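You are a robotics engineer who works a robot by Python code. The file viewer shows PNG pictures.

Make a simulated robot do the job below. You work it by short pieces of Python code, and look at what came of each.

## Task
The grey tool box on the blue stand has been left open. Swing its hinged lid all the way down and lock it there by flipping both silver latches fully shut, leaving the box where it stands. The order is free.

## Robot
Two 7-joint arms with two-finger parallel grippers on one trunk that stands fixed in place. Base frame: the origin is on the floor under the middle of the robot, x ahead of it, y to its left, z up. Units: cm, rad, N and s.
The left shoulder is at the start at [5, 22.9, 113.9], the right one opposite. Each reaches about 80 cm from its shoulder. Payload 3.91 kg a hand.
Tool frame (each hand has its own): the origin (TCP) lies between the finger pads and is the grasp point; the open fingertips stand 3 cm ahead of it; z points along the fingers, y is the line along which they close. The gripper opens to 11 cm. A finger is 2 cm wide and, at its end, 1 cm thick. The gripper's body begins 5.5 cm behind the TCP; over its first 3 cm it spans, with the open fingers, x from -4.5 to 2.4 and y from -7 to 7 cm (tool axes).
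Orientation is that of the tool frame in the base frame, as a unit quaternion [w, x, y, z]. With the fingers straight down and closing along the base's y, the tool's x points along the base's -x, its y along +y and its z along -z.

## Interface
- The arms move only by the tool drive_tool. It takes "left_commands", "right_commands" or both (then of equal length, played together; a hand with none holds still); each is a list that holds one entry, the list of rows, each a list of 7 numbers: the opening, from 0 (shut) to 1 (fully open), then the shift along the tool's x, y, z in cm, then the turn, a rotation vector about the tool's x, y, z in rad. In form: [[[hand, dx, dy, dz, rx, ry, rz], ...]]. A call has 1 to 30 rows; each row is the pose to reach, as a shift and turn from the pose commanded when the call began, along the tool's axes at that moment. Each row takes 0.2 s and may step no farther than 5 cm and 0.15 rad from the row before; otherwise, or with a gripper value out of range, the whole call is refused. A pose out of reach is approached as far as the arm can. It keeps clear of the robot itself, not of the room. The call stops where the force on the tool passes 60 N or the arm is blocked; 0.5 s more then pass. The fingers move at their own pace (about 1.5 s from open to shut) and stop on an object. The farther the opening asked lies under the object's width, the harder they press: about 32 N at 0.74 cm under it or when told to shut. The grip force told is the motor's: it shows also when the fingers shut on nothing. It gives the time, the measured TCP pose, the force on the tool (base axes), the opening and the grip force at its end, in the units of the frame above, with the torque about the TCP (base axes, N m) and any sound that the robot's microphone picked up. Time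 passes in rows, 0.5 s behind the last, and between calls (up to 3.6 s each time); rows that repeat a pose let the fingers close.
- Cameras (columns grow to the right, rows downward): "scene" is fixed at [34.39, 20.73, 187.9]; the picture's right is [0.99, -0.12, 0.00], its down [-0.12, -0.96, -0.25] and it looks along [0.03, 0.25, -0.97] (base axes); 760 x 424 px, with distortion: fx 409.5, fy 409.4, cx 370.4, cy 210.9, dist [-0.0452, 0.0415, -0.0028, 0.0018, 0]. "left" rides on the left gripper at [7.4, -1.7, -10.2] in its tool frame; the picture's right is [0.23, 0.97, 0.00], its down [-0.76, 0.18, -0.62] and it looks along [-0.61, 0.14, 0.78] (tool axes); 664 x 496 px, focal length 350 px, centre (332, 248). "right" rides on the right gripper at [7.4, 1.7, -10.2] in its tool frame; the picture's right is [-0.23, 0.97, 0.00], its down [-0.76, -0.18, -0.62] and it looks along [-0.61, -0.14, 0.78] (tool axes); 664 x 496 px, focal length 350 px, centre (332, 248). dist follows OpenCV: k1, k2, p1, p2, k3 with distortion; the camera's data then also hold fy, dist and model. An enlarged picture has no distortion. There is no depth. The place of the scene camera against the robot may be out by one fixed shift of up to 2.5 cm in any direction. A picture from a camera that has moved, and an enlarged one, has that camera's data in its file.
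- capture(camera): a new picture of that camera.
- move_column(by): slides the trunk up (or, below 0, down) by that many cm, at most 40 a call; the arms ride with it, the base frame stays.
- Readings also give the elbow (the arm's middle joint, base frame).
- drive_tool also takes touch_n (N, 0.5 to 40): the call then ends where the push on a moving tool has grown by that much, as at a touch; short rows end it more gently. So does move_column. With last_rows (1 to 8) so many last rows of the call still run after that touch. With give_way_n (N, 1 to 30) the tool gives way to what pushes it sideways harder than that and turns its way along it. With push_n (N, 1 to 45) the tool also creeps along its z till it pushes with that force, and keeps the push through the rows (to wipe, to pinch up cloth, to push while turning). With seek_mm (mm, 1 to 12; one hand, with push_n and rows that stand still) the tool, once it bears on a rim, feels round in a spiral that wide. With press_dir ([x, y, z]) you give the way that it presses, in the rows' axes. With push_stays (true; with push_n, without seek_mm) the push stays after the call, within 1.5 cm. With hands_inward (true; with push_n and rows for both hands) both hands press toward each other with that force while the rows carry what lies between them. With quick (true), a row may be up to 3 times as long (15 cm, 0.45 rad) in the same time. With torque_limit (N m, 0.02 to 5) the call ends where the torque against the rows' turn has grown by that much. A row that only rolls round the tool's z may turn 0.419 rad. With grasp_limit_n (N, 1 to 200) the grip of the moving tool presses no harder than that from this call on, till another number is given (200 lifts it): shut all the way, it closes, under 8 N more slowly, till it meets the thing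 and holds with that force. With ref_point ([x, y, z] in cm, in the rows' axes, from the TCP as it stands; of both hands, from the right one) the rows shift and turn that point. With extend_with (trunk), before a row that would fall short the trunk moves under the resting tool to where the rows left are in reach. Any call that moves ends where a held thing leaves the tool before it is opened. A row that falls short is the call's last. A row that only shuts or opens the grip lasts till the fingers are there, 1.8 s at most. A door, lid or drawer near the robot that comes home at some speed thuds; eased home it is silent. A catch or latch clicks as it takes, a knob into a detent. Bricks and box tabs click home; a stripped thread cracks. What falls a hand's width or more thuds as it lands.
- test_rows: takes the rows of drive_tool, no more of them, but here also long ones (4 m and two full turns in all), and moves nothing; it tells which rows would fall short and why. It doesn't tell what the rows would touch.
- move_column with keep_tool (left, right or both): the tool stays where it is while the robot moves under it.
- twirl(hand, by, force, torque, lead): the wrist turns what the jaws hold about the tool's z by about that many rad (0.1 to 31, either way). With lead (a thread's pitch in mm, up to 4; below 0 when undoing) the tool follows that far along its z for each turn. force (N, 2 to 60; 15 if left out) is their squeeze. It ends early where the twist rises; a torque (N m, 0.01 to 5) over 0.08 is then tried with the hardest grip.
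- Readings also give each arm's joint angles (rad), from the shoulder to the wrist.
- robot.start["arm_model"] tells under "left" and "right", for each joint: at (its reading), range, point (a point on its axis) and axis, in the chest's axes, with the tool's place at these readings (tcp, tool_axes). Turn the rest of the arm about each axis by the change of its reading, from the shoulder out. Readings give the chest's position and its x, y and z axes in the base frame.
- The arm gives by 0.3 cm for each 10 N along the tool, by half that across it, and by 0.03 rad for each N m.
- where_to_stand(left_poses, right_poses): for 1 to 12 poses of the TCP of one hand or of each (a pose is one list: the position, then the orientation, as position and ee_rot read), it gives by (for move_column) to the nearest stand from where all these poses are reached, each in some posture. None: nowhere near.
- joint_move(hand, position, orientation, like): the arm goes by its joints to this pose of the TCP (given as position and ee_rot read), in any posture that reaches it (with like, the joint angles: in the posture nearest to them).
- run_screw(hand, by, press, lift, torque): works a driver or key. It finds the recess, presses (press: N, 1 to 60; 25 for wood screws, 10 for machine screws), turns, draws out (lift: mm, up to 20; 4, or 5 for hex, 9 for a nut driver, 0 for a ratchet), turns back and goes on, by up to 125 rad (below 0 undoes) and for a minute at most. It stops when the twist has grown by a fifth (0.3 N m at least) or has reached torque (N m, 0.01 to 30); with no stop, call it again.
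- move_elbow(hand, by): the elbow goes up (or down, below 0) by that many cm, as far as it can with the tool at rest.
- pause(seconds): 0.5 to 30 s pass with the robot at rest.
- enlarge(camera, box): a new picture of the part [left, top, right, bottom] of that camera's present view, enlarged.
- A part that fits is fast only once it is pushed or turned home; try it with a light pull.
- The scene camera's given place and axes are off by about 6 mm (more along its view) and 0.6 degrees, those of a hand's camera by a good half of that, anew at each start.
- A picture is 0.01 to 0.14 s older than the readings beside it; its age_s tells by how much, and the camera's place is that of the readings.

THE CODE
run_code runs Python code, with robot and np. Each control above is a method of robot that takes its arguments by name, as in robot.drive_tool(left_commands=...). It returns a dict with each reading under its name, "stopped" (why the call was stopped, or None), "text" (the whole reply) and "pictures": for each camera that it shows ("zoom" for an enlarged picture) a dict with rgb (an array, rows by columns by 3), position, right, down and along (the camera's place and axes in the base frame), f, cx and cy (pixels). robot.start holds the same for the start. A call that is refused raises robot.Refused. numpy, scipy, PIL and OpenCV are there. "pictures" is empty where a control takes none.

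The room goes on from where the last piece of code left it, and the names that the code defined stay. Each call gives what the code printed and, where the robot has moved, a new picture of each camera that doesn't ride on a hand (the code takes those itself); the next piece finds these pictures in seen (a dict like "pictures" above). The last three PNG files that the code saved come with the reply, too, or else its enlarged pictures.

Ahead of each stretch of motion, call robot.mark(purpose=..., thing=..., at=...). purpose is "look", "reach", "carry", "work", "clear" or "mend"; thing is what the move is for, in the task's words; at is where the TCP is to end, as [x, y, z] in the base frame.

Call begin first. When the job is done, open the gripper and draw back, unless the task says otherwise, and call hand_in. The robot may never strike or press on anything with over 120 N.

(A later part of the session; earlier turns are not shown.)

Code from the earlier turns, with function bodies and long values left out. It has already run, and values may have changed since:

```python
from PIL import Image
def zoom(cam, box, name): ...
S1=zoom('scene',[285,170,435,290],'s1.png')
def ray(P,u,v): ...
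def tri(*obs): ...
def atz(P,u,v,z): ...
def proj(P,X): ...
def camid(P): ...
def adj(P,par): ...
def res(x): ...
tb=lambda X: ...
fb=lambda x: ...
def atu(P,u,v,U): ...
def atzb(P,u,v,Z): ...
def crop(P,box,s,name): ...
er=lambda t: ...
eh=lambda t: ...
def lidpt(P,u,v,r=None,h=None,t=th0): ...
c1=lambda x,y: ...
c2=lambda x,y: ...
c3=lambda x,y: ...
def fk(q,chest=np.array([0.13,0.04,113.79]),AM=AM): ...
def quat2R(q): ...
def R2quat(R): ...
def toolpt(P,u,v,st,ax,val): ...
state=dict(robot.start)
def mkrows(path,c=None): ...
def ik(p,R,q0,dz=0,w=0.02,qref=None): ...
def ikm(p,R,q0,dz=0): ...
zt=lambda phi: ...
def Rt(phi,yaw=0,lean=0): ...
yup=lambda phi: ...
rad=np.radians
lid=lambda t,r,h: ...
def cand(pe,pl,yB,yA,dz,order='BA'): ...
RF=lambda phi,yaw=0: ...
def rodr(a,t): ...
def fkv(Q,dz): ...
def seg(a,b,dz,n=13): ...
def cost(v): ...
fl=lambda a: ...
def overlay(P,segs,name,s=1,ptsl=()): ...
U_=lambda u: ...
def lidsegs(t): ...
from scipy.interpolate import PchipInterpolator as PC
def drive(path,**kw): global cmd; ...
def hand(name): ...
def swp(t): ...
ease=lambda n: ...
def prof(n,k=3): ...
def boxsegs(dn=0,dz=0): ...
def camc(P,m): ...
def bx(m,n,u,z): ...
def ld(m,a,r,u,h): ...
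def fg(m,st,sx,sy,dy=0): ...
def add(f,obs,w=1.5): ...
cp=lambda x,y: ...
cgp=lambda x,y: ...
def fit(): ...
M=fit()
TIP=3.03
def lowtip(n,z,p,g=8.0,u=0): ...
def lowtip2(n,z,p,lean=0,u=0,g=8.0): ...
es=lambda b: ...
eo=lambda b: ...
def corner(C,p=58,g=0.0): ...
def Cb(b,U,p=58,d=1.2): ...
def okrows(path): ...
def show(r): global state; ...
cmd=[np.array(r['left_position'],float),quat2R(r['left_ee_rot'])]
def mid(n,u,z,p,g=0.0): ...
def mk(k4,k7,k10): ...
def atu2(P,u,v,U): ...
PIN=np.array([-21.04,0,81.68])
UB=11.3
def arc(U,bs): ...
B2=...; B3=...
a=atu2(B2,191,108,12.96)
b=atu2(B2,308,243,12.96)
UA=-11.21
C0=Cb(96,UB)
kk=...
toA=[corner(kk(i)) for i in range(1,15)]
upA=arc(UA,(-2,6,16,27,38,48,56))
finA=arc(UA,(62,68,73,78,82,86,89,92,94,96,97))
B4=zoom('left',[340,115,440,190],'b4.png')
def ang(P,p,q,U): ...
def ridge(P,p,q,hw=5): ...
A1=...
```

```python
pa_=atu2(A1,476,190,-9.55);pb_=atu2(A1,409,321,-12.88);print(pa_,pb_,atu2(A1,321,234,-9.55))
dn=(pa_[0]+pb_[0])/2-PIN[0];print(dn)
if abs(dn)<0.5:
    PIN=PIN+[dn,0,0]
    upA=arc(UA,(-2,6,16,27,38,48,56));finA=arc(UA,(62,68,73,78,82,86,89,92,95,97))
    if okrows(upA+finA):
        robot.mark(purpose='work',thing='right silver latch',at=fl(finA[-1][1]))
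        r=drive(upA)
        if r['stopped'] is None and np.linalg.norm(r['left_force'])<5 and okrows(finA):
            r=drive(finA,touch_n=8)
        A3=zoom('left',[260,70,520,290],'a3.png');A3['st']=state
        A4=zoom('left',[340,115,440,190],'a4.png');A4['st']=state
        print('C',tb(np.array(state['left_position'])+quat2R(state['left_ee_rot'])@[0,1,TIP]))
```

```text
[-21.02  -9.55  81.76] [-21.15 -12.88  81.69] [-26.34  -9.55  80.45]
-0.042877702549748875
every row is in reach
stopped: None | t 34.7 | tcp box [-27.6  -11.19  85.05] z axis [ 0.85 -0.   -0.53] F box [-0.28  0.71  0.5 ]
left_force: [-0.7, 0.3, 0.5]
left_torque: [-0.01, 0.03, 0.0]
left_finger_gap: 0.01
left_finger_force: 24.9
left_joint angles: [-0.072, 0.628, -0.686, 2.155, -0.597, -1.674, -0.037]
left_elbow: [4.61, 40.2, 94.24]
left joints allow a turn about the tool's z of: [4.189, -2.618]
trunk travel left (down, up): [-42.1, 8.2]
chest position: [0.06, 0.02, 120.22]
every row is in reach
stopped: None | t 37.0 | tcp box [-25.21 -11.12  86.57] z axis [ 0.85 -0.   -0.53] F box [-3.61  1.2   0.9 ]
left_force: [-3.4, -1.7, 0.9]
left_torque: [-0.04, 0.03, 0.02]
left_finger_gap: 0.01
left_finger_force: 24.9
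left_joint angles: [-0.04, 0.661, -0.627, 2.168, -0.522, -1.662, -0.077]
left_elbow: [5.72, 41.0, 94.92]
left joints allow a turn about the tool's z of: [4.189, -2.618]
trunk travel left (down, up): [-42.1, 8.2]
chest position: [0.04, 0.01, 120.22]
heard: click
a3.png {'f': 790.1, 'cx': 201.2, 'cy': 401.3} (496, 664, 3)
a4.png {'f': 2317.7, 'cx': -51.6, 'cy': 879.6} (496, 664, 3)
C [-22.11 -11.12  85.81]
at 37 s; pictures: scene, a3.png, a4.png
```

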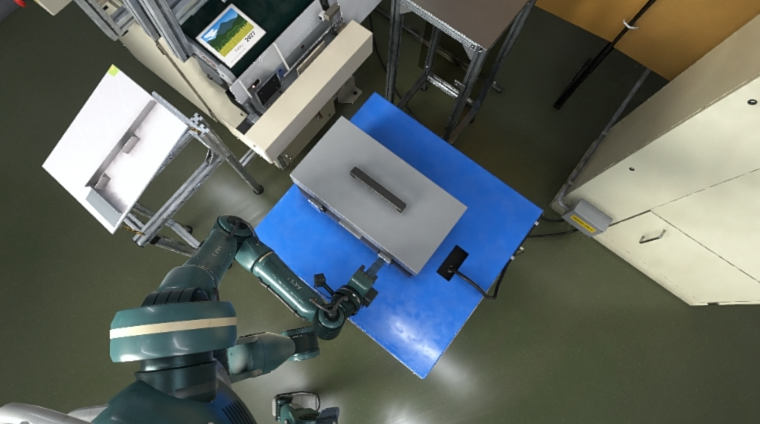

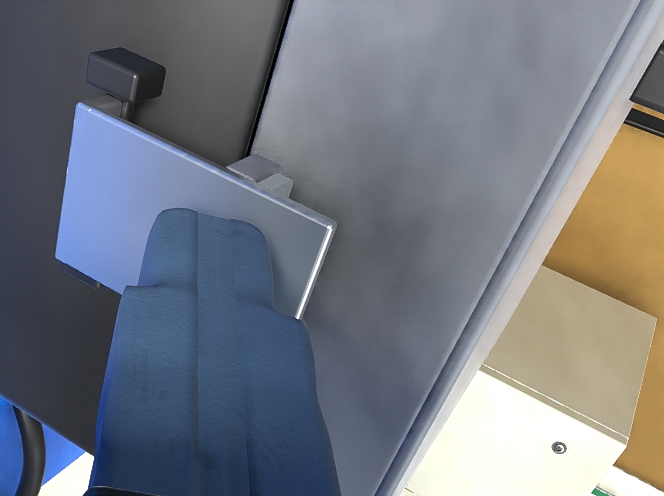

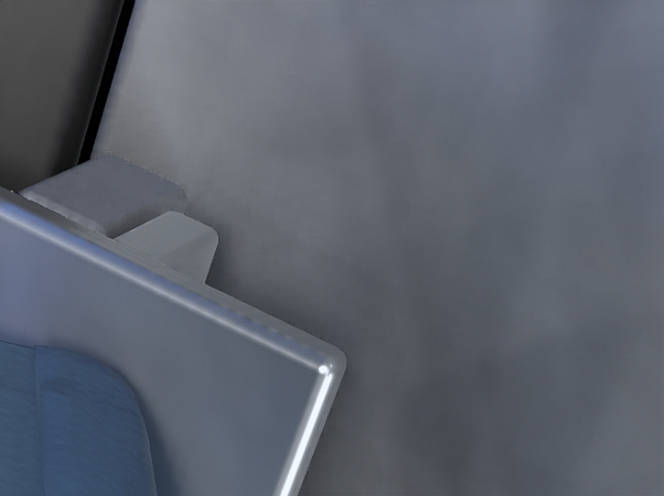

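```python
aA=ang(A4,*ridge(A4,(5,210),(305,362),9),-9.6);print(aA)
M0=tb(cmd[0]+cmd[1]@[0,0,TIP])
kk=PC([0,1,4,8,9],np.array([[*M0,58],[M0[0]-0.9,M0[1],M0[2]+0.3,58],[-27.5,-11.2,89.5,56],[-31,-11.2,96.2,51.5],[-31.3,-11.2,97,51]]))
path=[mid(*kk(i),g=(0 if i<4 else 1)) for i in range(1,10)]
if aA[2]>88 and okrows(path):
    robot.mark(purpose='clear',thing='tool box',at=fl(path[-1][1]))
    r=drive(path)
    E1=zoom('scene',[285,170,435,290],'e1.png')
    E2=zoom('scene',[295,185,405,280],'e2.png')
    LE=hand('le.png')
```

```text
(array([-22.29,  -9.6 ,  84.87]), array([-22.31,  -9.6 ,  86.95]), np.float64(89.48))
left hand would fall short: row 7, 8, 9 (row 7: joint 4, 6 at its end (1 is at the shoulder); short by 0.7 cm and 0.0 rad; the last pose is in reach with the trunk moved by 5.0 cm; with extend_with the robot looks for a place from which the rows are in reach)
at 37 s; pictures: scene
```

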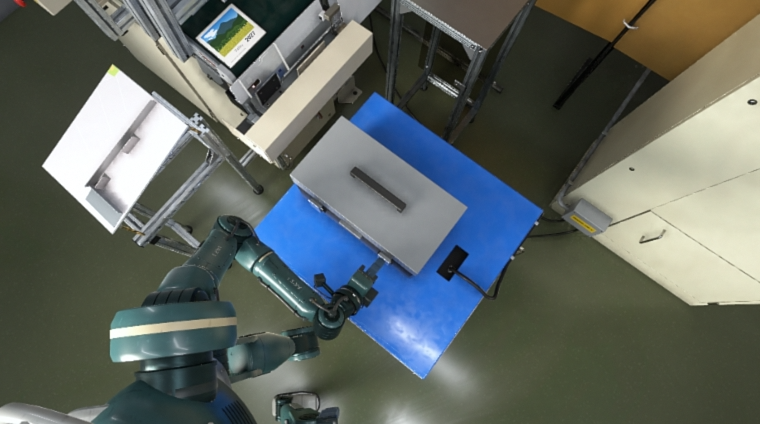

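```python
done=False
for end,yw,p in [([-31.5,-16,96],-12,55),([-31.5,-19,96],-18,55),([-32,-19,93],-18,56),([-32,-16,90],-10,58)]:
    end=np.array(end,float);path=[]
    for i,s in enumerate(prof(9)):
        X=M0+(end-M0)*[s,s**1.5,s**1.2];R=RF(rad(58+(p-58)*s),rad(yw*s))
        path.append((0 if i<4 else 1,fb(X)-R[:,2]*TIP,R))
    if okrows(path):
        robot.mark(purpose='clear',thing='tool box',at=fl(path[-1][1]))
        r=drive(path);done=True;break
E1=zoom('scene',[285,170,435,290],'e1.png')
E2=zoom('scene',[295,185,405,280],'e2.png')
LE=hand('le.png')
```

```text
left hand would fall short: row 9 (row 9: joint 4 at its end (1 is at the shoulder); short by 0.4 cm and 0.0 rad; the last pose is in reach with the trunk moved by 5.0 cm; with extend_with the robot looks for a place from which the rows are in reach)
every row is in reach
stopped: None | t 39.3 | tcp box [-33.98 -18.19  97.78] z axis [ 0.78 -0.25 -0.57] F box [0.   0.28 0.3 ]
left_force: [-0.2, 0.2, 0.3]
left_torque: [-0.01, -0.04, 0.01]
left_finger_gap: 10.99
left_finger_force: 0.1
left_joint angles: [0.127, 0.405, -0.733, 2.482, -0.557, -1.908, -0.585]
left_elbow: [9.9, 33.9, 91.28]
left joints allow a turn about the tool's z of: [2.618, -1.222]
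trunk travel left (down, up): [-42.1, 8.2]
chest position: [-0.03, 0.09, 120.06]
e1.png {'f': 1431.9, 'cx': 417.0, 'cy': 143.0} (422, 760, 3)
e2.png {'f': 1810.6, 'cx': 470.9, 'cy': 114.3} (422, 760, 3)
at 39 s; pictures: scene, e1.png, e2.png, le.png
```

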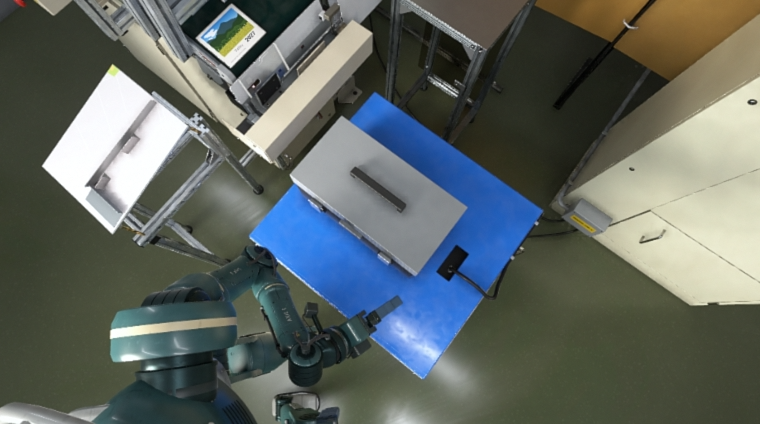

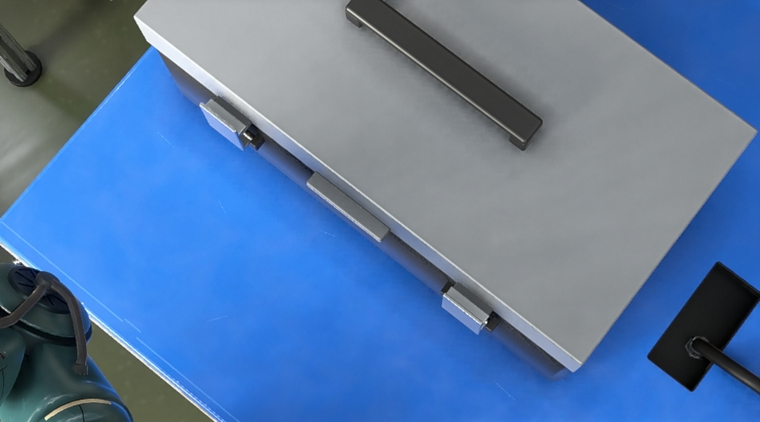

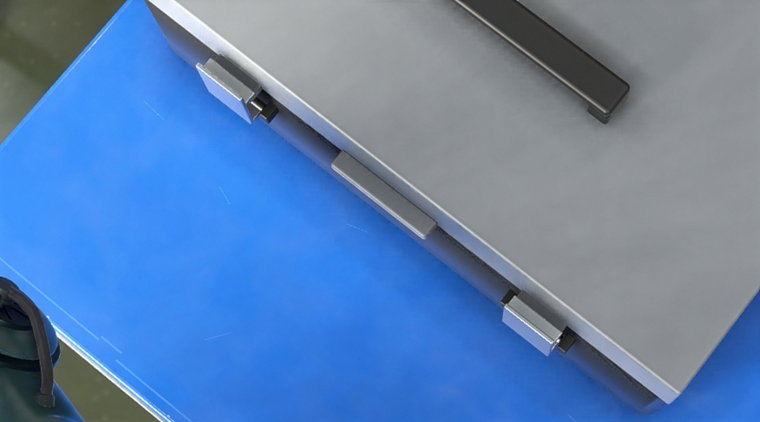

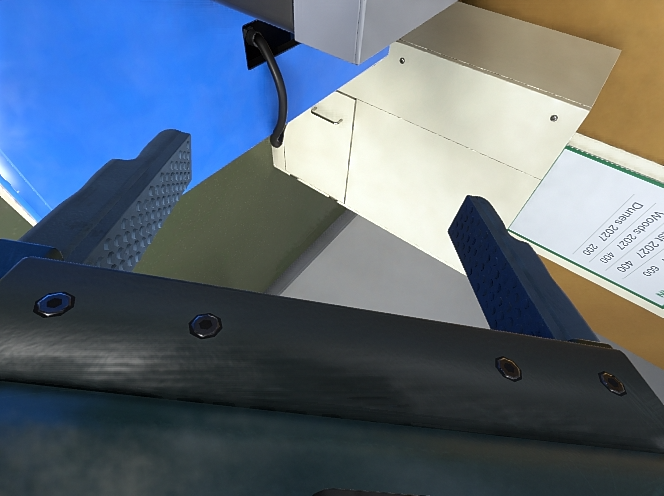

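```python
Ec=camc(E2,M)
for nm,u,v in [('B out',196,66),('B in',244,102),('A in',504,308),('A out',554,345)]:
    print(nm,tb(atz(Ec,u,v,87.0)))
im=np.concatenate([S1['rgb'][60:400,140:600],E1['rgb'][60:400,140:600]],1)
Image.fromarray(im).resize((1380,510),Image.BICUBIC).save('cmp.png')
```

```text
B out [-22.17  12.92  87.  ]
B in [-22.11   9.38  87.  ]
A in [-22.3   -9.54  87.  ]
A out [-22.22 -12.97  87.  ]
at 39 s; pictures: cmp.png
```

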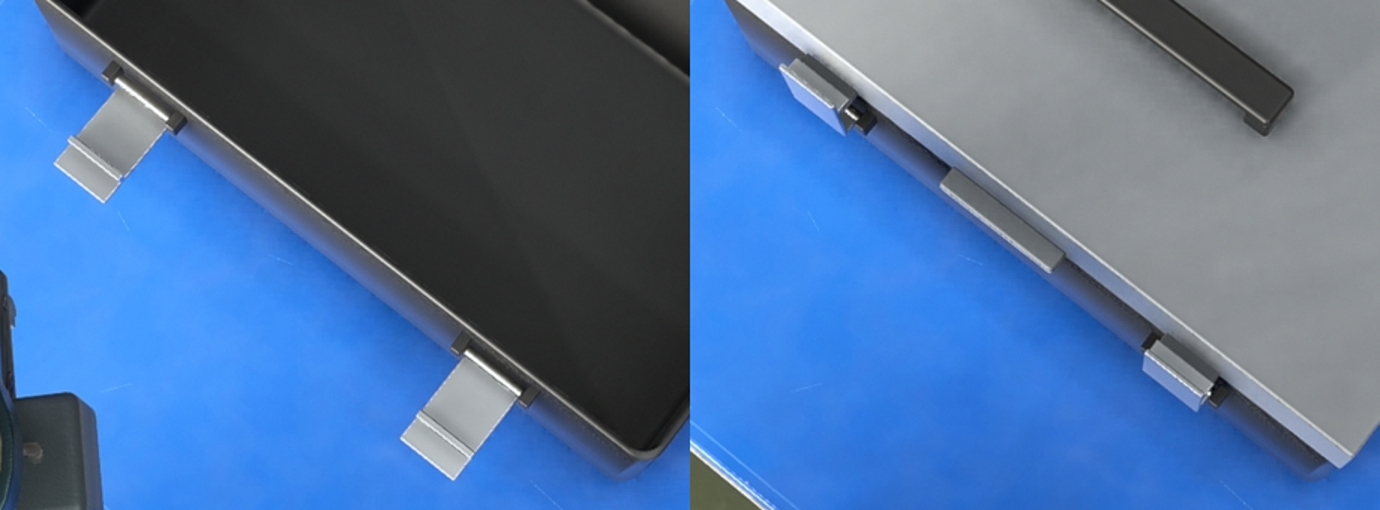

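Request:
hand_in()

```text
Handed in.
```

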